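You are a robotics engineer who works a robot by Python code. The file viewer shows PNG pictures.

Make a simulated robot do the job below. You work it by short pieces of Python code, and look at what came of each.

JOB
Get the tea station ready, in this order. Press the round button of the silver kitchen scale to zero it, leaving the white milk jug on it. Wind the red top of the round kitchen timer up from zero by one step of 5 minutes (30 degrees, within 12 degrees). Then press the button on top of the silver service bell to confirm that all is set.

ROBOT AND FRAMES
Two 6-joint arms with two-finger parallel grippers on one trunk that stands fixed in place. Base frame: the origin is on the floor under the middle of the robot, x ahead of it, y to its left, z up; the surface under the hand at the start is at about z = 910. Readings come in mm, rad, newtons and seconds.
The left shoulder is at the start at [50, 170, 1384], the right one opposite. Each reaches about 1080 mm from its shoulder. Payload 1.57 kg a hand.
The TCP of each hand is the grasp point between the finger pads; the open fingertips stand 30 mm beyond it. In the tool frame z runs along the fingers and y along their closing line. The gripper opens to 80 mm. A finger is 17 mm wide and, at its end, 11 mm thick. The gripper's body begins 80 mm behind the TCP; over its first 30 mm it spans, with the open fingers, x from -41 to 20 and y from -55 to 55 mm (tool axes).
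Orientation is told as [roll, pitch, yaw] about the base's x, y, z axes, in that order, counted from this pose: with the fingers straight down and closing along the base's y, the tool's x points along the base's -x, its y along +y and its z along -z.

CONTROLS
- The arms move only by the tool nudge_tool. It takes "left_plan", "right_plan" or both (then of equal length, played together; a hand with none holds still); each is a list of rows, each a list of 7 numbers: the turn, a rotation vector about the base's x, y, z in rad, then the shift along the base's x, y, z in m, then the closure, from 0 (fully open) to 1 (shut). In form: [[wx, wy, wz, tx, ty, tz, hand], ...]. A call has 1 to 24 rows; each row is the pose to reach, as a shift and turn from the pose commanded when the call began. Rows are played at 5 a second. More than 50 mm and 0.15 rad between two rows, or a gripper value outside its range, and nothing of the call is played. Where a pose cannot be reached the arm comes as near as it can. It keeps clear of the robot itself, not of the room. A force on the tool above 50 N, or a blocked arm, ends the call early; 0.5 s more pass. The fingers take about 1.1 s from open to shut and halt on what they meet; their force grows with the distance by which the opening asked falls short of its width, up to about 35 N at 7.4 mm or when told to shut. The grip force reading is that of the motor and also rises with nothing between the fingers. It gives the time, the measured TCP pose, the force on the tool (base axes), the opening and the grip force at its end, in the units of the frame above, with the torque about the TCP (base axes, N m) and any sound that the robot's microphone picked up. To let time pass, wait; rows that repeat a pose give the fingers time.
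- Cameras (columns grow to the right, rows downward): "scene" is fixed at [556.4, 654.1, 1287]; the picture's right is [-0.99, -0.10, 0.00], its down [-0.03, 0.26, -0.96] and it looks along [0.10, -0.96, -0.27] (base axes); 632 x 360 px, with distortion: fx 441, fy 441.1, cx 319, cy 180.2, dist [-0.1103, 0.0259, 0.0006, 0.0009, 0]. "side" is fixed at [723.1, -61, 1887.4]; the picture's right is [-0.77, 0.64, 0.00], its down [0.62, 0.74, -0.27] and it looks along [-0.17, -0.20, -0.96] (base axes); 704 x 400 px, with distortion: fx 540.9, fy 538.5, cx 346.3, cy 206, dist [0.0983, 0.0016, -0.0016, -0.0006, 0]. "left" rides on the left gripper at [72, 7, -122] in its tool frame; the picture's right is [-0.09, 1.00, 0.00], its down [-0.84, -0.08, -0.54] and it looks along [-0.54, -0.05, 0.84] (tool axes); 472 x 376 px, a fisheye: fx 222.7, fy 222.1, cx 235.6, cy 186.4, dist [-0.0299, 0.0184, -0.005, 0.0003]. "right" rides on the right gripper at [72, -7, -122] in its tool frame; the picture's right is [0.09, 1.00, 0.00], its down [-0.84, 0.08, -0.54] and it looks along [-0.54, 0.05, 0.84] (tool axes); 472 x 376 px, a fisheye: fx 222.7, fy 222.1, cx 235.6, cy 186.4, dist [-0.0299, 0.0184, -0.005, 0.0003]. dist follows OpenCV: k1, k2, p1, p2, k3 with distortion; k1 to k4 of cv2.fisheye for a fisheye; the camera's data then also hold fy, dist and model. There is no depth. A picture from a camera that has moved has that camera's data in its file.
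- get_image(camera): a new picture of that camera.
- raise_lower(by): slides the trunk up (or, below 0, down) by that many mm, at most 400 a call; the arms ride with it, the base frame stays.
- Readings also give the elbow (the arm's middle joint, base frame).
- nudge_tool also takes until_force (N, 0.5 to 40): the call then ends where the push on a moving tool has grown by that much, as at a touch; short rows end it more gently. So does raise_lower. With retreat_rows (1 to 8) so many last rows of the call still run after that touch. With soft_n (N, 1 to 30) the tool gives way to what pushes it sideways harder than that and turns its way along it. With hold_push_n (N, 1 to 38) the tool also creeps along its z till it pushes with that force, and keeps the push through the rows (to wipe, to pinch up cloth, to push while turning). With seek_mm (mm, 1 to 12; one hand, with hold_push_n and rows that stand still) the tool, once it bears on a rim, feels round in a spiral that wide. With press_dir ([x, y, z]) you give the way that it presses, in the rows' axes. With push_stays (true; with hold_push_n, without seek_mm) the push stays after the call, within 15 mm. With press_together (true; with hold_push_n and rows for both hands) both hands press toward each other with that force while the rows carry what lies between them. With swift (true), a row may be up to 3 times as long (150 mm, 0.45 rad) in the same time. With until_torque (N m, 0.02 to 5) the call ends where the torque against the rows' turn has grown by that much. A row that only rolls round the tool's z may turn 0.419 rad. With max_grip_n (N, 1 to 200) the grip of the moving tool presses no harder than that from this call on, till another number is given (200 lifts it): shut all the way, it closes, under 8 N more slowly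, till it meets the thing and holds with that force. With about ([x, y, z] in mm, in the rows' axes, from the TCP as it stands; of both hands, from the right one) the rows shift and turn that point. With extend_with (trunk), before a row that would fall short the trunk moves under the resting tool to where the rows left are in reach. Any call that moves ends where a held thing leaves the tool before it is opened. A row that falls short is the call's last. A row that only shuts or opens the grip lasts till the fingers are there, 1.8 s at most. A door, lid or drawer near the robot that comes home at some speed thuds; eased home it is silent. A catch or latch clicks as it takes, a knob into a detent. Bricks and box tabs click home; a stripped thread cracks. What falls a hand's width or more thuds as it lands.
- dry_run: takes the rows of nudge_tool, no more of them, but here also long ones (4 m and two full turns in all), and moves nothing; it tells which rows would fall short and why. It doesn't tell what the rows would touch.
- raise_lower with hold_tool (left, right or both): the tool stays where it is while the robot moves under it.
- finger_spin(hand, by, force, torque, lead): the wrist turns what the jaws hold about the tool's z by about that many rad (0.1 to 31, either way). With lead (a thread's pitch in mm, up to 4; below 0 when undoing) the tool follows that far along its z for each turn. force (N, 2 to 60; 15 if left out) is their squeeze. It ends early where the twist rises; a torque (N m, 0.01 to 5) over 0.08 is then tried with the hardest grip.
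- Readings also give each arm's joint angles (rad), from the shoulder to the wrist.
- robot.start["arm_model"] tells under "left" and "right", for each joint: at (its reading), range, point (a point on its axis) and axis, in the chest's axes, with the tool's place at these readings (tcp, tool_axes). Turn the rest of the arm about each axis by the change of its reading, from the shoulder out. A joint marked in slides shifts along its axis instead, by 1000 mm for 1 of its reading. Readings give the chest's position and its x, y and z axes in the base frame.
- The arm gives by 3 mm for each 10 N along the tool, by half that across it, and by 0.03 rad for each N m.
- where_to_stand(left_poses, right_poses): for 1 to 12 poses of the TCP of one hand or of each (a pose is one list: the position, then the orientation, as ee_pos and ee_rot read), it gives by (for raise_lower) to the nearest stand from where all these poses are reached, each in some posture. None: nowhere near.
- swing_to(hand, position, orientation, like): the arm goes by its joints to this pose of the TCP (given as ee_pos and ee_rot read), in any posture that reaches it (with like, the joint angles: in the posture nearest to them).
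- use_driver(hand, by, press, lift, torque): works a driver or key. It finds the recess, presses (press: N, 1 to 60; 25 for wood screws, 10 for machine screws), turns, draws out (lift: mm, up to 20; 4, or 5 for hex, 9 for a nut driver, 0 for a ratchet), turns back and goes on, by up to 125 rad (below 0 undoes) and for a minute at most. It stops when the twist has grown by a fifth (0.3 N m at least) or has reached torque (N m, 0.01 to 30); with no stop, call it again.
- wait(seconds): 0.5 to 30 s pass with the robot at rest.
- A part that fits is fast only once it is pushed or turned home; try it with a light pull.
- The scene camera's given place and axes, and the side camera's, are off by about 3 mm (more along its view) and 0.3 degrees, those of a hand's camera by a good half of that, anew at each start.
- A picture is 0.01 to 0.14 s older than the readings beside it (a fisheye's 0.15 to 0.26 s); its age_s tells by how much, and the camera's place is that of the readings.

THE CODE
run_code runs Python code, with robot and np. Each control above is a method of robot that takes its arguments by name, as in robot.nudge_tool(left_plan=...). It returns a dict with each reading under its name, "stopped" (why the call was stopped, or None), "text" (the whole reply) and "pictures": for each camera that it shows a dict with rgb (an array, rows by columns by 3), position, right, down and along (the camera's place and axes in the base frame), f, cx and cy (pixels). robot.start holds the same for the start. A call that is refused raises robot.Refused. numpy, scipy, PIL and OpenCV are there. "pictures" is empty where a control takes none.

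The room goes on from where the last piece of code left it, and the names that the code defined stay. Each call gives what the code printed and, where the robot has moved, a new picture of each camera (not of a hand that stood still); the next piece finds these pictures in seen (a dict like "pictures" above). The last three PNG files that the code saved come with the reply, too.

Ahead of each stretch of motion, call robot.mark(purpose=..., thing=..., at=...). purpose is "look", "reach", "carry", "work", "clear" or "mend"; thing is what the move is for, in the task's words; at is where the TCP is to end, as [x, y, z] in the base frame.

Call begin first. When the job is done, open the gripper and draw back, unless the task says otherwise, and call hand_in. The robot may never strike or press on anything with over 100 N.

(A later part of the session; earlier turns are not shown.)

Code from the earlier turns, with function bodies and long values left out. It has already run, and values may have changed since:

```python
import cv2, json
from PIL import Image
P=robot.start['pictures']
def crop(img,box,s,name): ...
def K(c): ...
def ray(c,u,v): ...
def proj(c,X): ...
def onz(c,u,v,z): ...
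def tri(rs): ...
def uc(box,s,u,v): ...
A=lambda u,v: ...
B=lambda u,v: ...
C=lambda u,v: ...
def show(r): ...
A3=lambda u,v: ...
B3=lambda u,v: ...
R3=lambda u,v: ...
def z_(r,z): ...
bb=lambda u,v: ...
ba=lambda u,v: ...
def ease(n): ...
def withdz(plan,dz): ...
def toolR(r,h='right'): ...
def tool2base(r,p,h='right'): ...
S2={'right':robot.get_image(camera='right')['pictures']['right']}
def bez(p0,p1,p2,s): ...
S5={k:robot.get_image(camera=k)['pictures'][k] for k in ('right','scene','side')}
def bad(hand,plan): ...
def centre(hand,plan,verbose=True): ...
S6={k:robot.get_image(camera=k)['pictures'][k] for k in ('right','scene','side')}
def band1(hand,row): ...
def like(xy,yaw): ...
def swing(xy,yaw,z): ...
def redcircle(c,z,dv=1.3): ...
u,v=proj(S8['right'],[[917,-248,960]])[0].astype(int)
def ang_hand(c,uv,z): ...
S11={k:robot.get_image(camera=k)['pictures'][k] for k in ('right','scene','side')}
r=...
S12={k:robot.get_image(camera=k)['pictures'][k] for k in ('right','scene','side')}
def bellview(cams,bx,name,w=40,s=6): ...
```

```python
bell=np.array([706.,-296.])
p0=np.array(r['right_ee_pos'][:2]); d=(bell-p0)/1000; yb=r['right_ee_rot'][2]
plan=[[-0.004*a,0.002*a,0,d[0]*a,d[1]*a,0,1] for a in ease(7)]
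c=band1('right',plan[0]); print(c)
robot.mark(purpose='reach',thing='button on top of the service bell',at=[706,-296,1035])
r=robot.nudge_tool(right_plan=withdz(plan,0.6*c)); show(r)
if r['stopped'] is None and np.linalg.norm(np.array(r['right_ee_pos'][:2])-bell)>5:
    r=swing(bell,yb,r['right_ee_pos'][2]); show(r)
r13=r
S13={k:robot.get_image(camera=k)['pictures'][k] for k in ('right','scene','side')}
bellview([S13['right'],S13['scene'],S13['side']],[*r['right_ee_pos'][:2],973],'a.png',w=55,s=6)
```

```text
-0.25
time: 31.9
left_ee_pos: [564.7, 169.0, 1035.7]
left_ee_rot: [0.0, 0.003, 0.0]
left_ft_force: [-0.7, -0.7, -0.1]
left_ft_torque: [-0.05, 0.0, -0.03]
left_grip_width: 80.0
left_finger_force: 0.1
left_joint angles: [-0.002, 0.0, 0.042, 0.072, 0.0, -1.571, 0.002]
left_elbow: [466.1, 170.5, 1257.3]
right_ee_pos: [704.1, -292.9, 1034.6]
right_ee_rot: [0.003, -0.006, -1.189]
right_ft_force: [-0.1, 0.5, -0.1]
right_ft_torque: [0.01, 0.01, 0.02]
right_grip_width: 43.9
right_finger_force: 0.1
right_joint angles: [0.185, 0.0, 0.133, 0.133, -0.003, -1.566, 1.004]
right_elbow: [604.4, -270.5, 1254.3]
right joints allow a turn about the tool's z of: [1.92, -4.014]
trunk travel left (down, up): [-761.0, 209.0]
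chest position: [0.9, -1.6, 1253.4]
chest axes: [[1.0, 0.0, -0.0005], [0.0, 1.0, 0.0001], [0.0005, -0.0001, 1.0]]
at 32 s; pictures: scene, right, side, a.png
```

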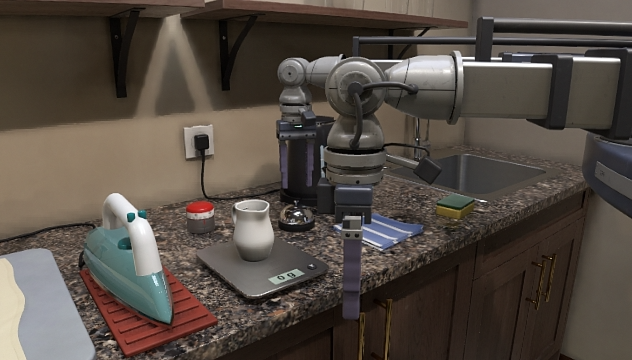

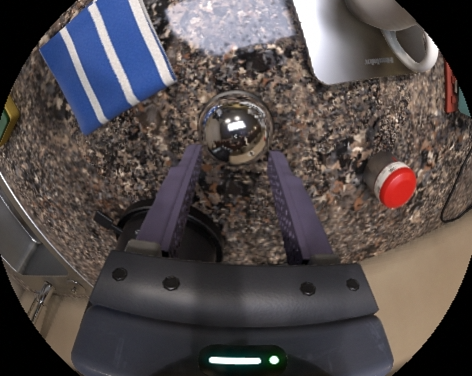

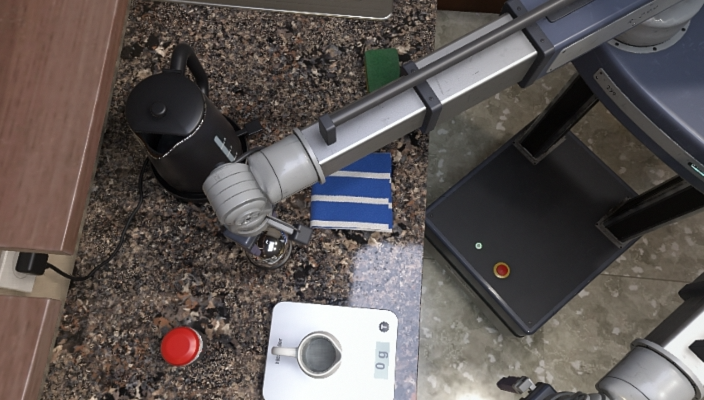

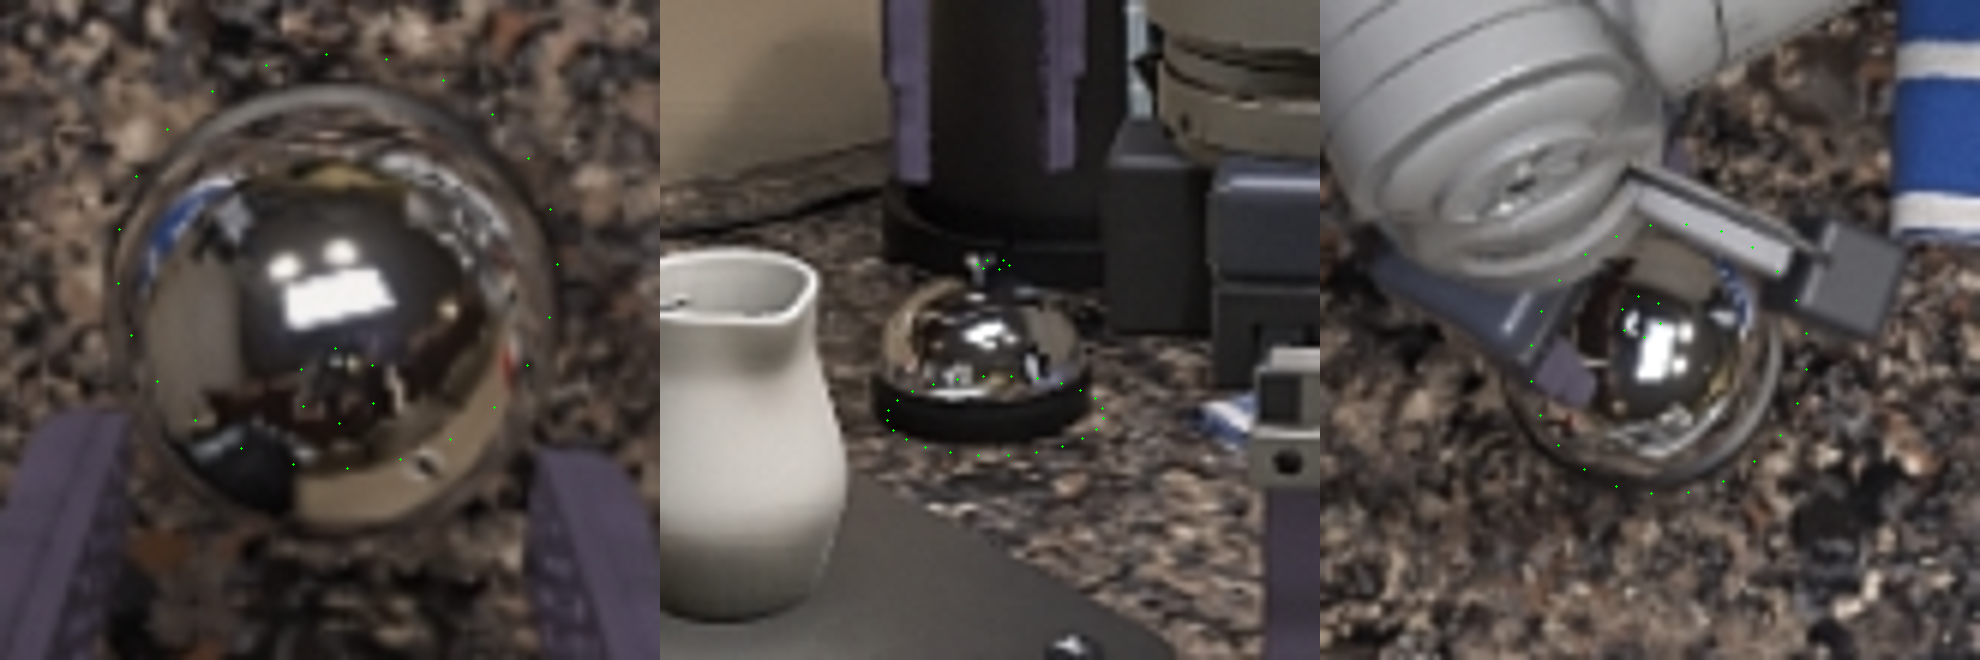

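```python
c13=S13['right']; uu,vv=proj(c13,[[*r13['right_ee_pos'][:2],945]])[0].astype(int)
rim=[(112,260),(140,185),(200,120),(260,93),(330,84),(400,95),(460,125),(520,190),(548,270)]
for z in (922,927):
    X=np.array([onz(c13,uc((uu-55,vv-55),6,a,b)[0],uc((uu-55,vv-55),6,a,b)[1]+1.3,z)[:2] for a,b in rim])
    q=np.linalg.lstsq(np.c_[2*X,np.ones(len(X))],(X**2).sum(1),rcond=None)[0]; print(z,q[:2],np.sqrt(q[2]+q[0]**2+q[1]**2))
robot.mark(purpose='reach',thing='button on top of the service bell',at=[705,-295,1035])
r=robot.nudge_tool(right_plan=[[0,0,0,0,0,0,1]],max_grip_n=200); show(r)
S14={k:robot.get_image(camera=k)['pictures'][k] for k in ('right','scene','side')}
bellview([S14['right'],S14['scene'],S14['side']],[*r['right_ee_pos'][:2],973],'a.png',w=30,s=10)
```

```text
922 [ 703.89088516 -295.86808836] 40.42185538033412
927 [ 703.18286974 -294.43746121] 39.56218172273391
time: 32.8
left_ee_pos: [564.7, 169.2, 1035.7]
left_ee_rot: [0.0, 0.003, 0.0]
left_ft_force: [-0.8, 0.4, -0.1]
left_mean force: [-0.1, 0.12, -0.21]
left_ft_torque: [0.02, -0.05, -0.03]
left_grip_width: 80.0
left_finger_force: 0.0
left_joint angles: [-0.002, 0.0, 0.042, 0.072, 0.0, -1.571, 0.002]
left_elbow: [466.1, 170.5, 1257.3]
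right_ee_pos: [704.1, -292.7, 1034.0]
right_ee_rot: [0.003, -0.004, -1.189]
right_ft_force: [-1.0, -0.4, 0.5]
right_mean force: [0.09, -0.38, 0.05]
right_ft_torque: [0.03, 0.0, 0.01]
right_grip_width: 0.0
right_finger_force: 27.4
right_joint angles: [0.185, 0.0, 0.133, 0.133, -0.002, -1.566, 1.002]
right_elbow: [604.4, -270.5, 1254.3]
right joints allow a turn about the tool's z of: [1.92, -4.014]
trunk travel left (down, up): [-761.0, 209.0]
chest position: [0.9, -1.6, 1253.4]
chest axes: [[1.0, 0.0, -0.0005], [0.0, 1.0, 0.0002], [0.0005, -0.0002, 1.0]]
at 33 s; pictures: scene, right, side, a.png
```

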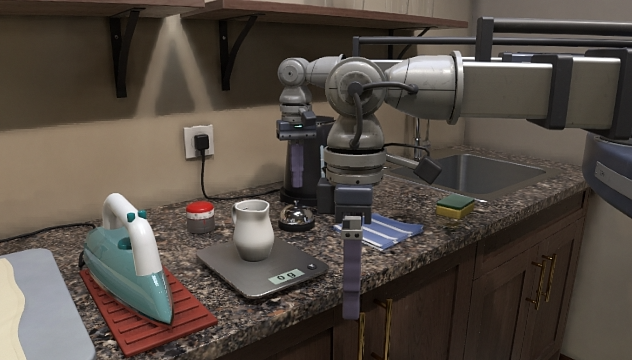

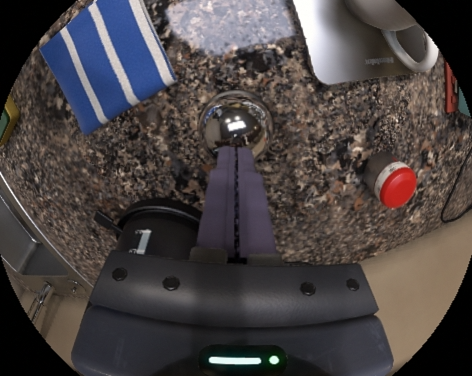

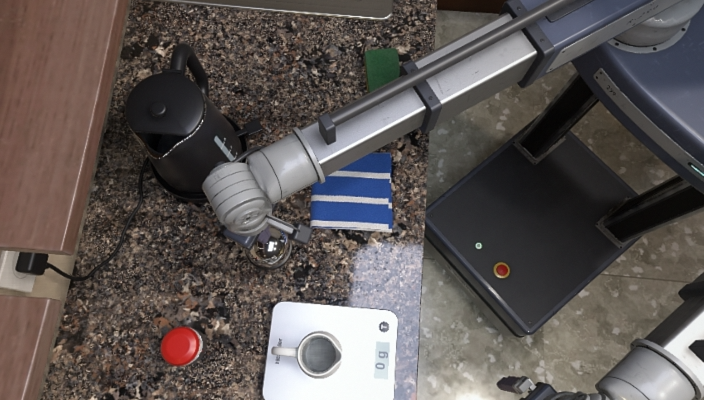

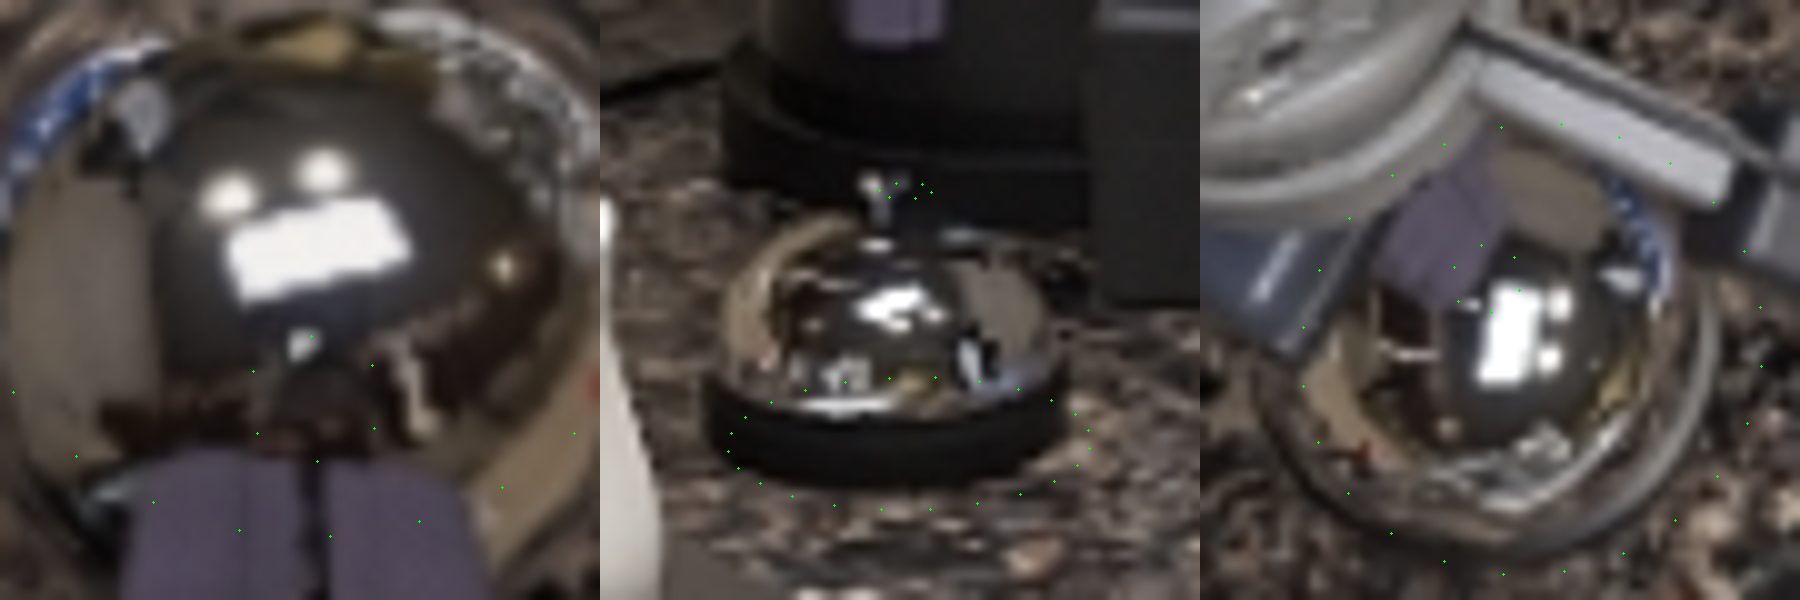

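```python
robot.mark(purpose='work',thing='button on top of the service bell',at=[704,-293,998])
r=robot.raise_lower(by=-42,until_force=5); show(r)
S15={k:robot.get_image(camera=k)['pictures'][k] for k in ('right','scene','side')}
crop(S15['scene']['rgb'],(270,185,325,240),16,'c.png')
```

```text
time: 35.9
left_ee_pos: [564.1, 170.1, 996.9]
left_ee_rot: [0.0, 0.003, 0.0]
left_ft_force: [0.3, 0.4, -0.6]
left_ft_torque: [0.01, 0.01, -0.04]
left_grip_width: 80.0
left_finger_force: 0.0
left_joint angles: [-0.002, 0.0, 0.042, 0.072, 0.0, -1.571, 0.002]
left_elbow: [464.2, 171.2, 1215.5]
right_ee_pos: [703.9, -292.1, 995.5]
right_ee_rot: [0.003, -0.006, -1.189]
right_ft_force: [0.5, 0.0, 3.7]
right_ft_torque: [-0.02, -0.03, 0.0]
right_grip_width: 0.0
right_finger_force: 27.5
right_joint angles: [0.185, 0.0, 0.133, 0.133, -0.002, -1.566, 1.004]
right_elbow: [607.1, -275.3, 1218.7]
trunk travel left (down, up): [-722.0, 248.0]
chest position: [1.1, 0.4, 1216.6]
chest axes: [[1.0, 0.0, -0.0002], [0.0, 1.0, 0.0], [0.0002, 0.0, 1.0]]
heard: click
stopped: the force on the tool changed by as much as was asked; the commanded pose is now the measured one
at 36 s; pictures: scene, right, left, side, c.png
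```

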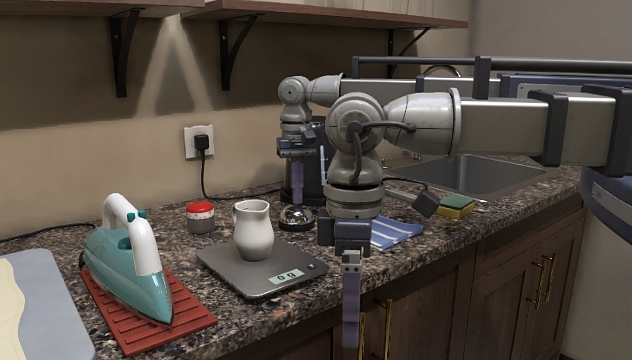

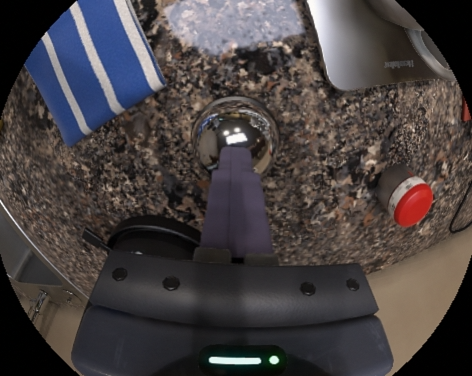

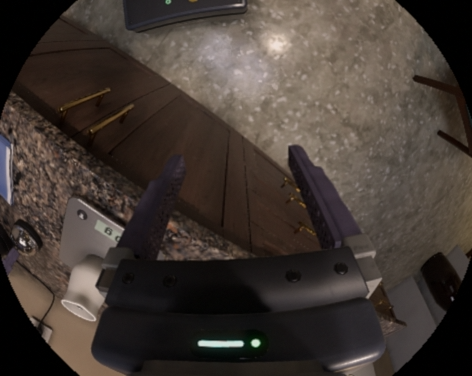

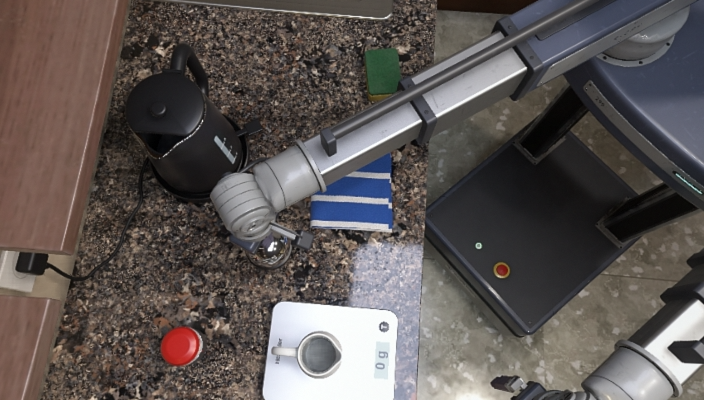

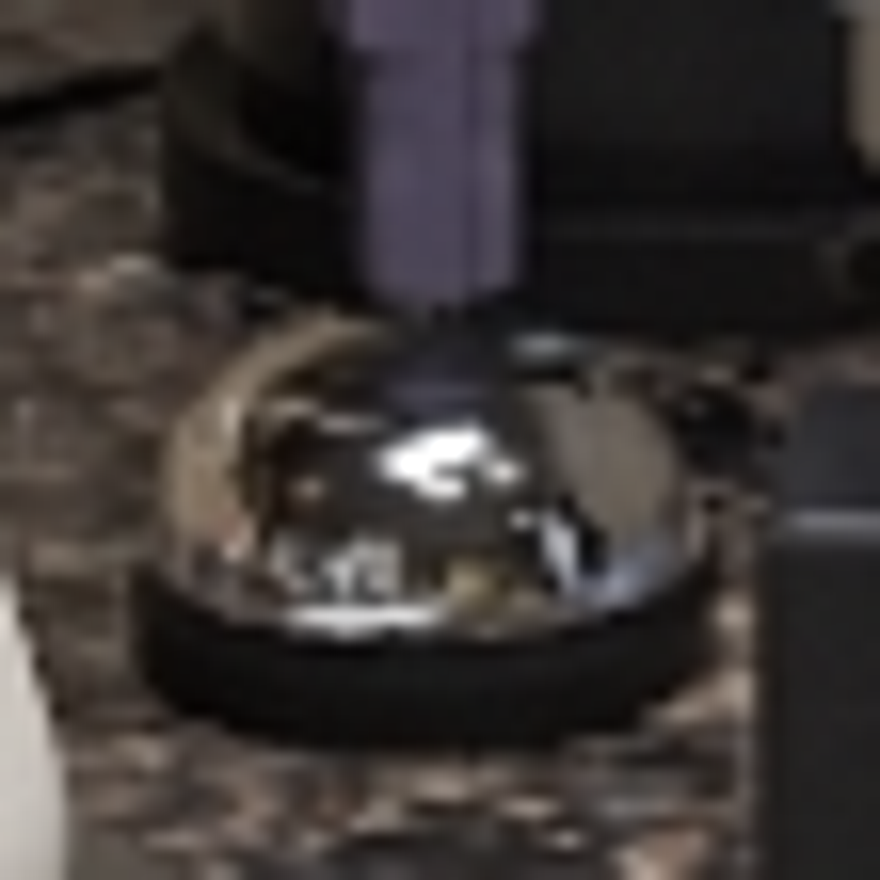

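```python
robot.mark(purpose='clear',thing='button on top of the service bell',at=[635,-279,1130])
r=robot.raise_lower(by=135); show(r)
r=robot.nudge_tool(right_plan=[[0,0,0,float(-0.069*a),float(0.013*a),0,0] for a in ease(5)]); show(r)
SE={k:robot.get_image(camera=k)['pictures'][k] for k in ('right','scene','side')}
crop(SE['scene']['rgb'],(170,170,370,310),6,'a.png')
crop(SE['side']['rgb'],(140,210,420,400),5,'b.png')
crop(SE['scene']['rgb'],(176,192,226,242),20,'c.png')
```

```text
time: 38.0
left_ee_pos: [563.8, 168.9, 1129.5]
left_ee_rot: [0.0, 0.003, 0.0]
left_ft_force: [0.2, -0.2, -1.0]
left_ft_torque: [0.01, 0.0, -0.02]
left_grip_width: 80.0
left_finger_force: 0.0
left_joint angles: [-0.002, 0.0, 0.042, 0.072, 0.0, -1.571, 0.002]
left_elbow: [465.8, 167.1, 1354.8]
right_ee_pos: [705.1, -293.0, 1131.5]
right_ee_rot: [0.001, -0.004, -1.189]
right_ft_force: [-0.2, 0.0, -0.1]
right_ft_torque: [0.01, 0.03, 0.0]
right_grip_width: 0.0
right_finger_force: 27.2
right_joint angles: [0.185, 0.0, 0.133, 0.133, -0.002, -1.566, 1.004]
right_elbow: [609.0, -276.0, 1351.3]
trunk travel left (down, up): [-857.0, 113.0]
chest position: [0.4, 0.3, 1351.6]
chest axes: [[1.0, 0.0, -0.0006], [0.0, 1.0, 0.0002], [0.0006, -0.0002, 1.0]]
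time: 39.4
left_ee_pos: [563.6, 169.0, 1129.6]
left_ee_rot: [0.0, 0.003, 0.0]
left_ft_force: [0.6, -0.3, -0.1]
left_ft_torque: [0.01, -0.06, -0.02]
left_grip_width: 80.0
left_finger_force: 0.1
left_joint angles: [-0.002, 0.0, 0.042, 0.072, 0.0, -1.571, 0.002]
left_elbow: [465.8, 167.1, 1354.8]
right_ee_pos: [635.6, -279.4, 1131.7]
right_ee_rot: [0.003, -0.006, -1.189]
right_ft_force: [0.1, 0.0, 0.4]
right_ft_torque: [0.02, -0.01, 0.02]
right_grip_width: 80.3
right_finger_force: 0.0
right_joint angles: [0.185, 0.0, 0.098, 0.098, -0.002, -1.564, 1.004]
right_elbow: [537.3, -260.5, 1353.7]
right joints allow a turn about the tool's z of: [1.92, -4.014]
trunk travel left (down, up): [-857.0, 113.0]
chest position: [0.2, 0.4, 1351.6]
chest axes: [[1.0, 0.0, -0.0004], [0.0, 1.0, 0.0001], [0.0004, -0.0001, 1.0]]
at 39 s; pictures: scene, right, left, side, a.png, b.png, c.png
```

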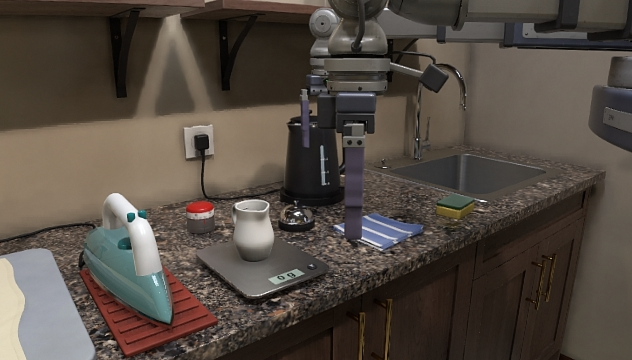

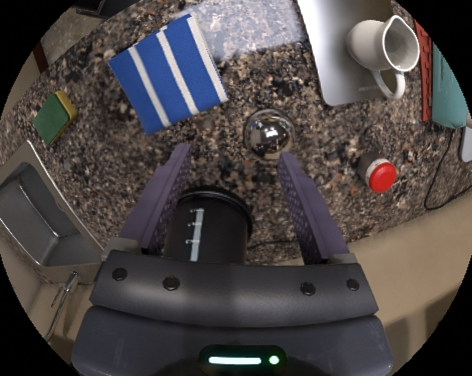

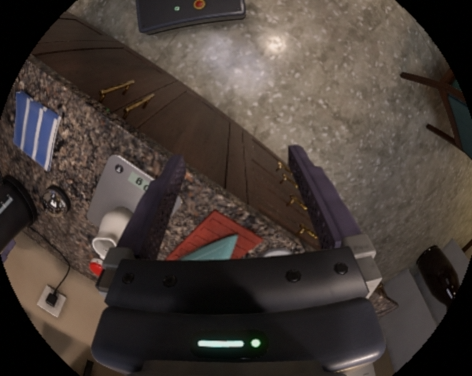

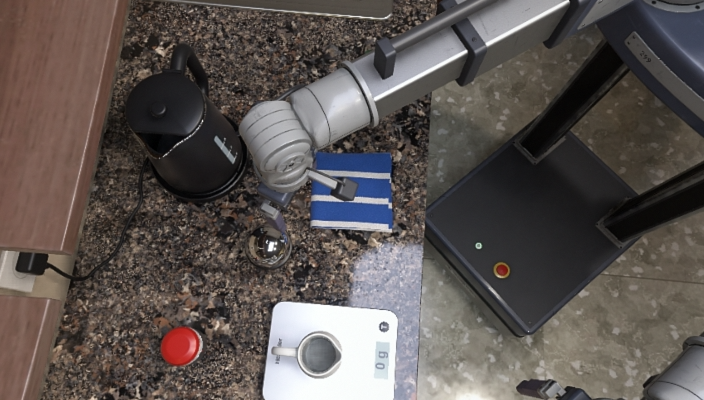

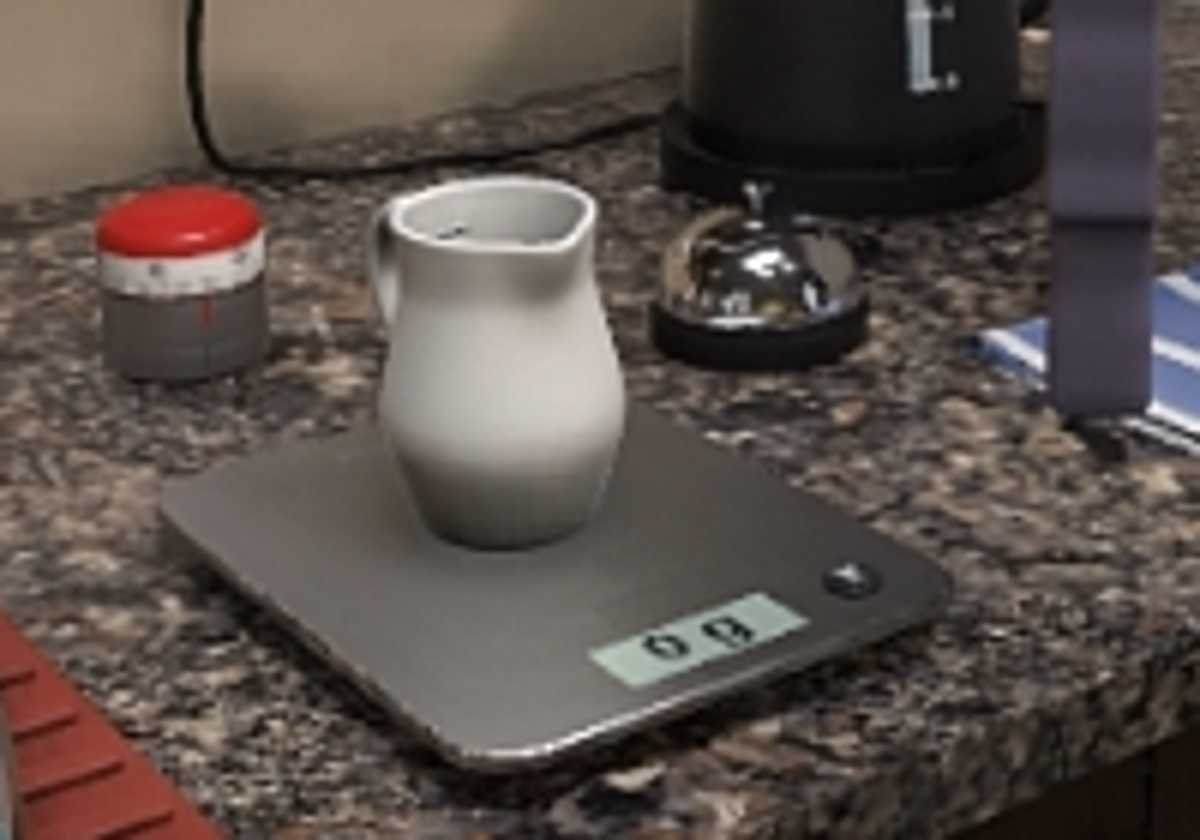

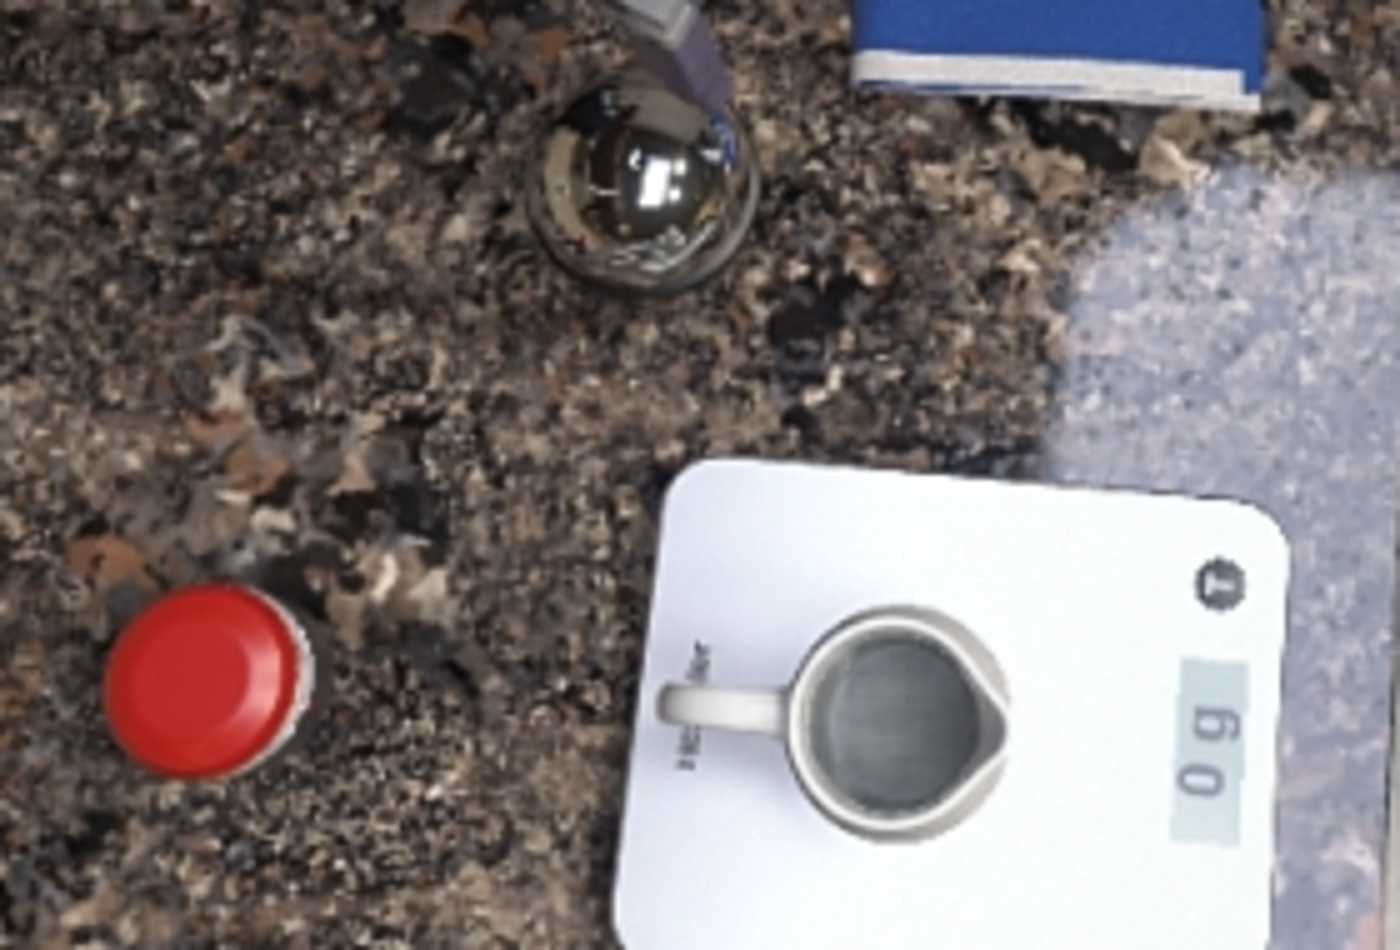

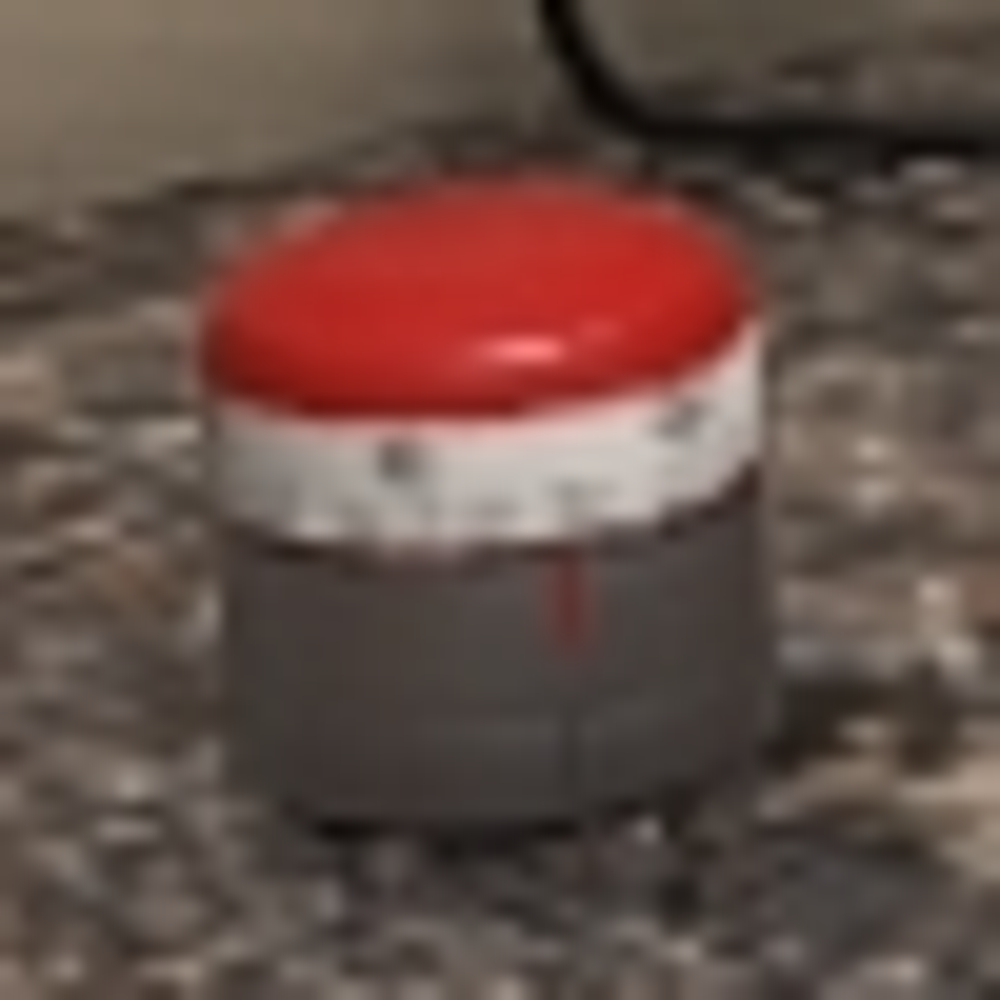

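Request:
hand_in()

```text
Handed in.
```

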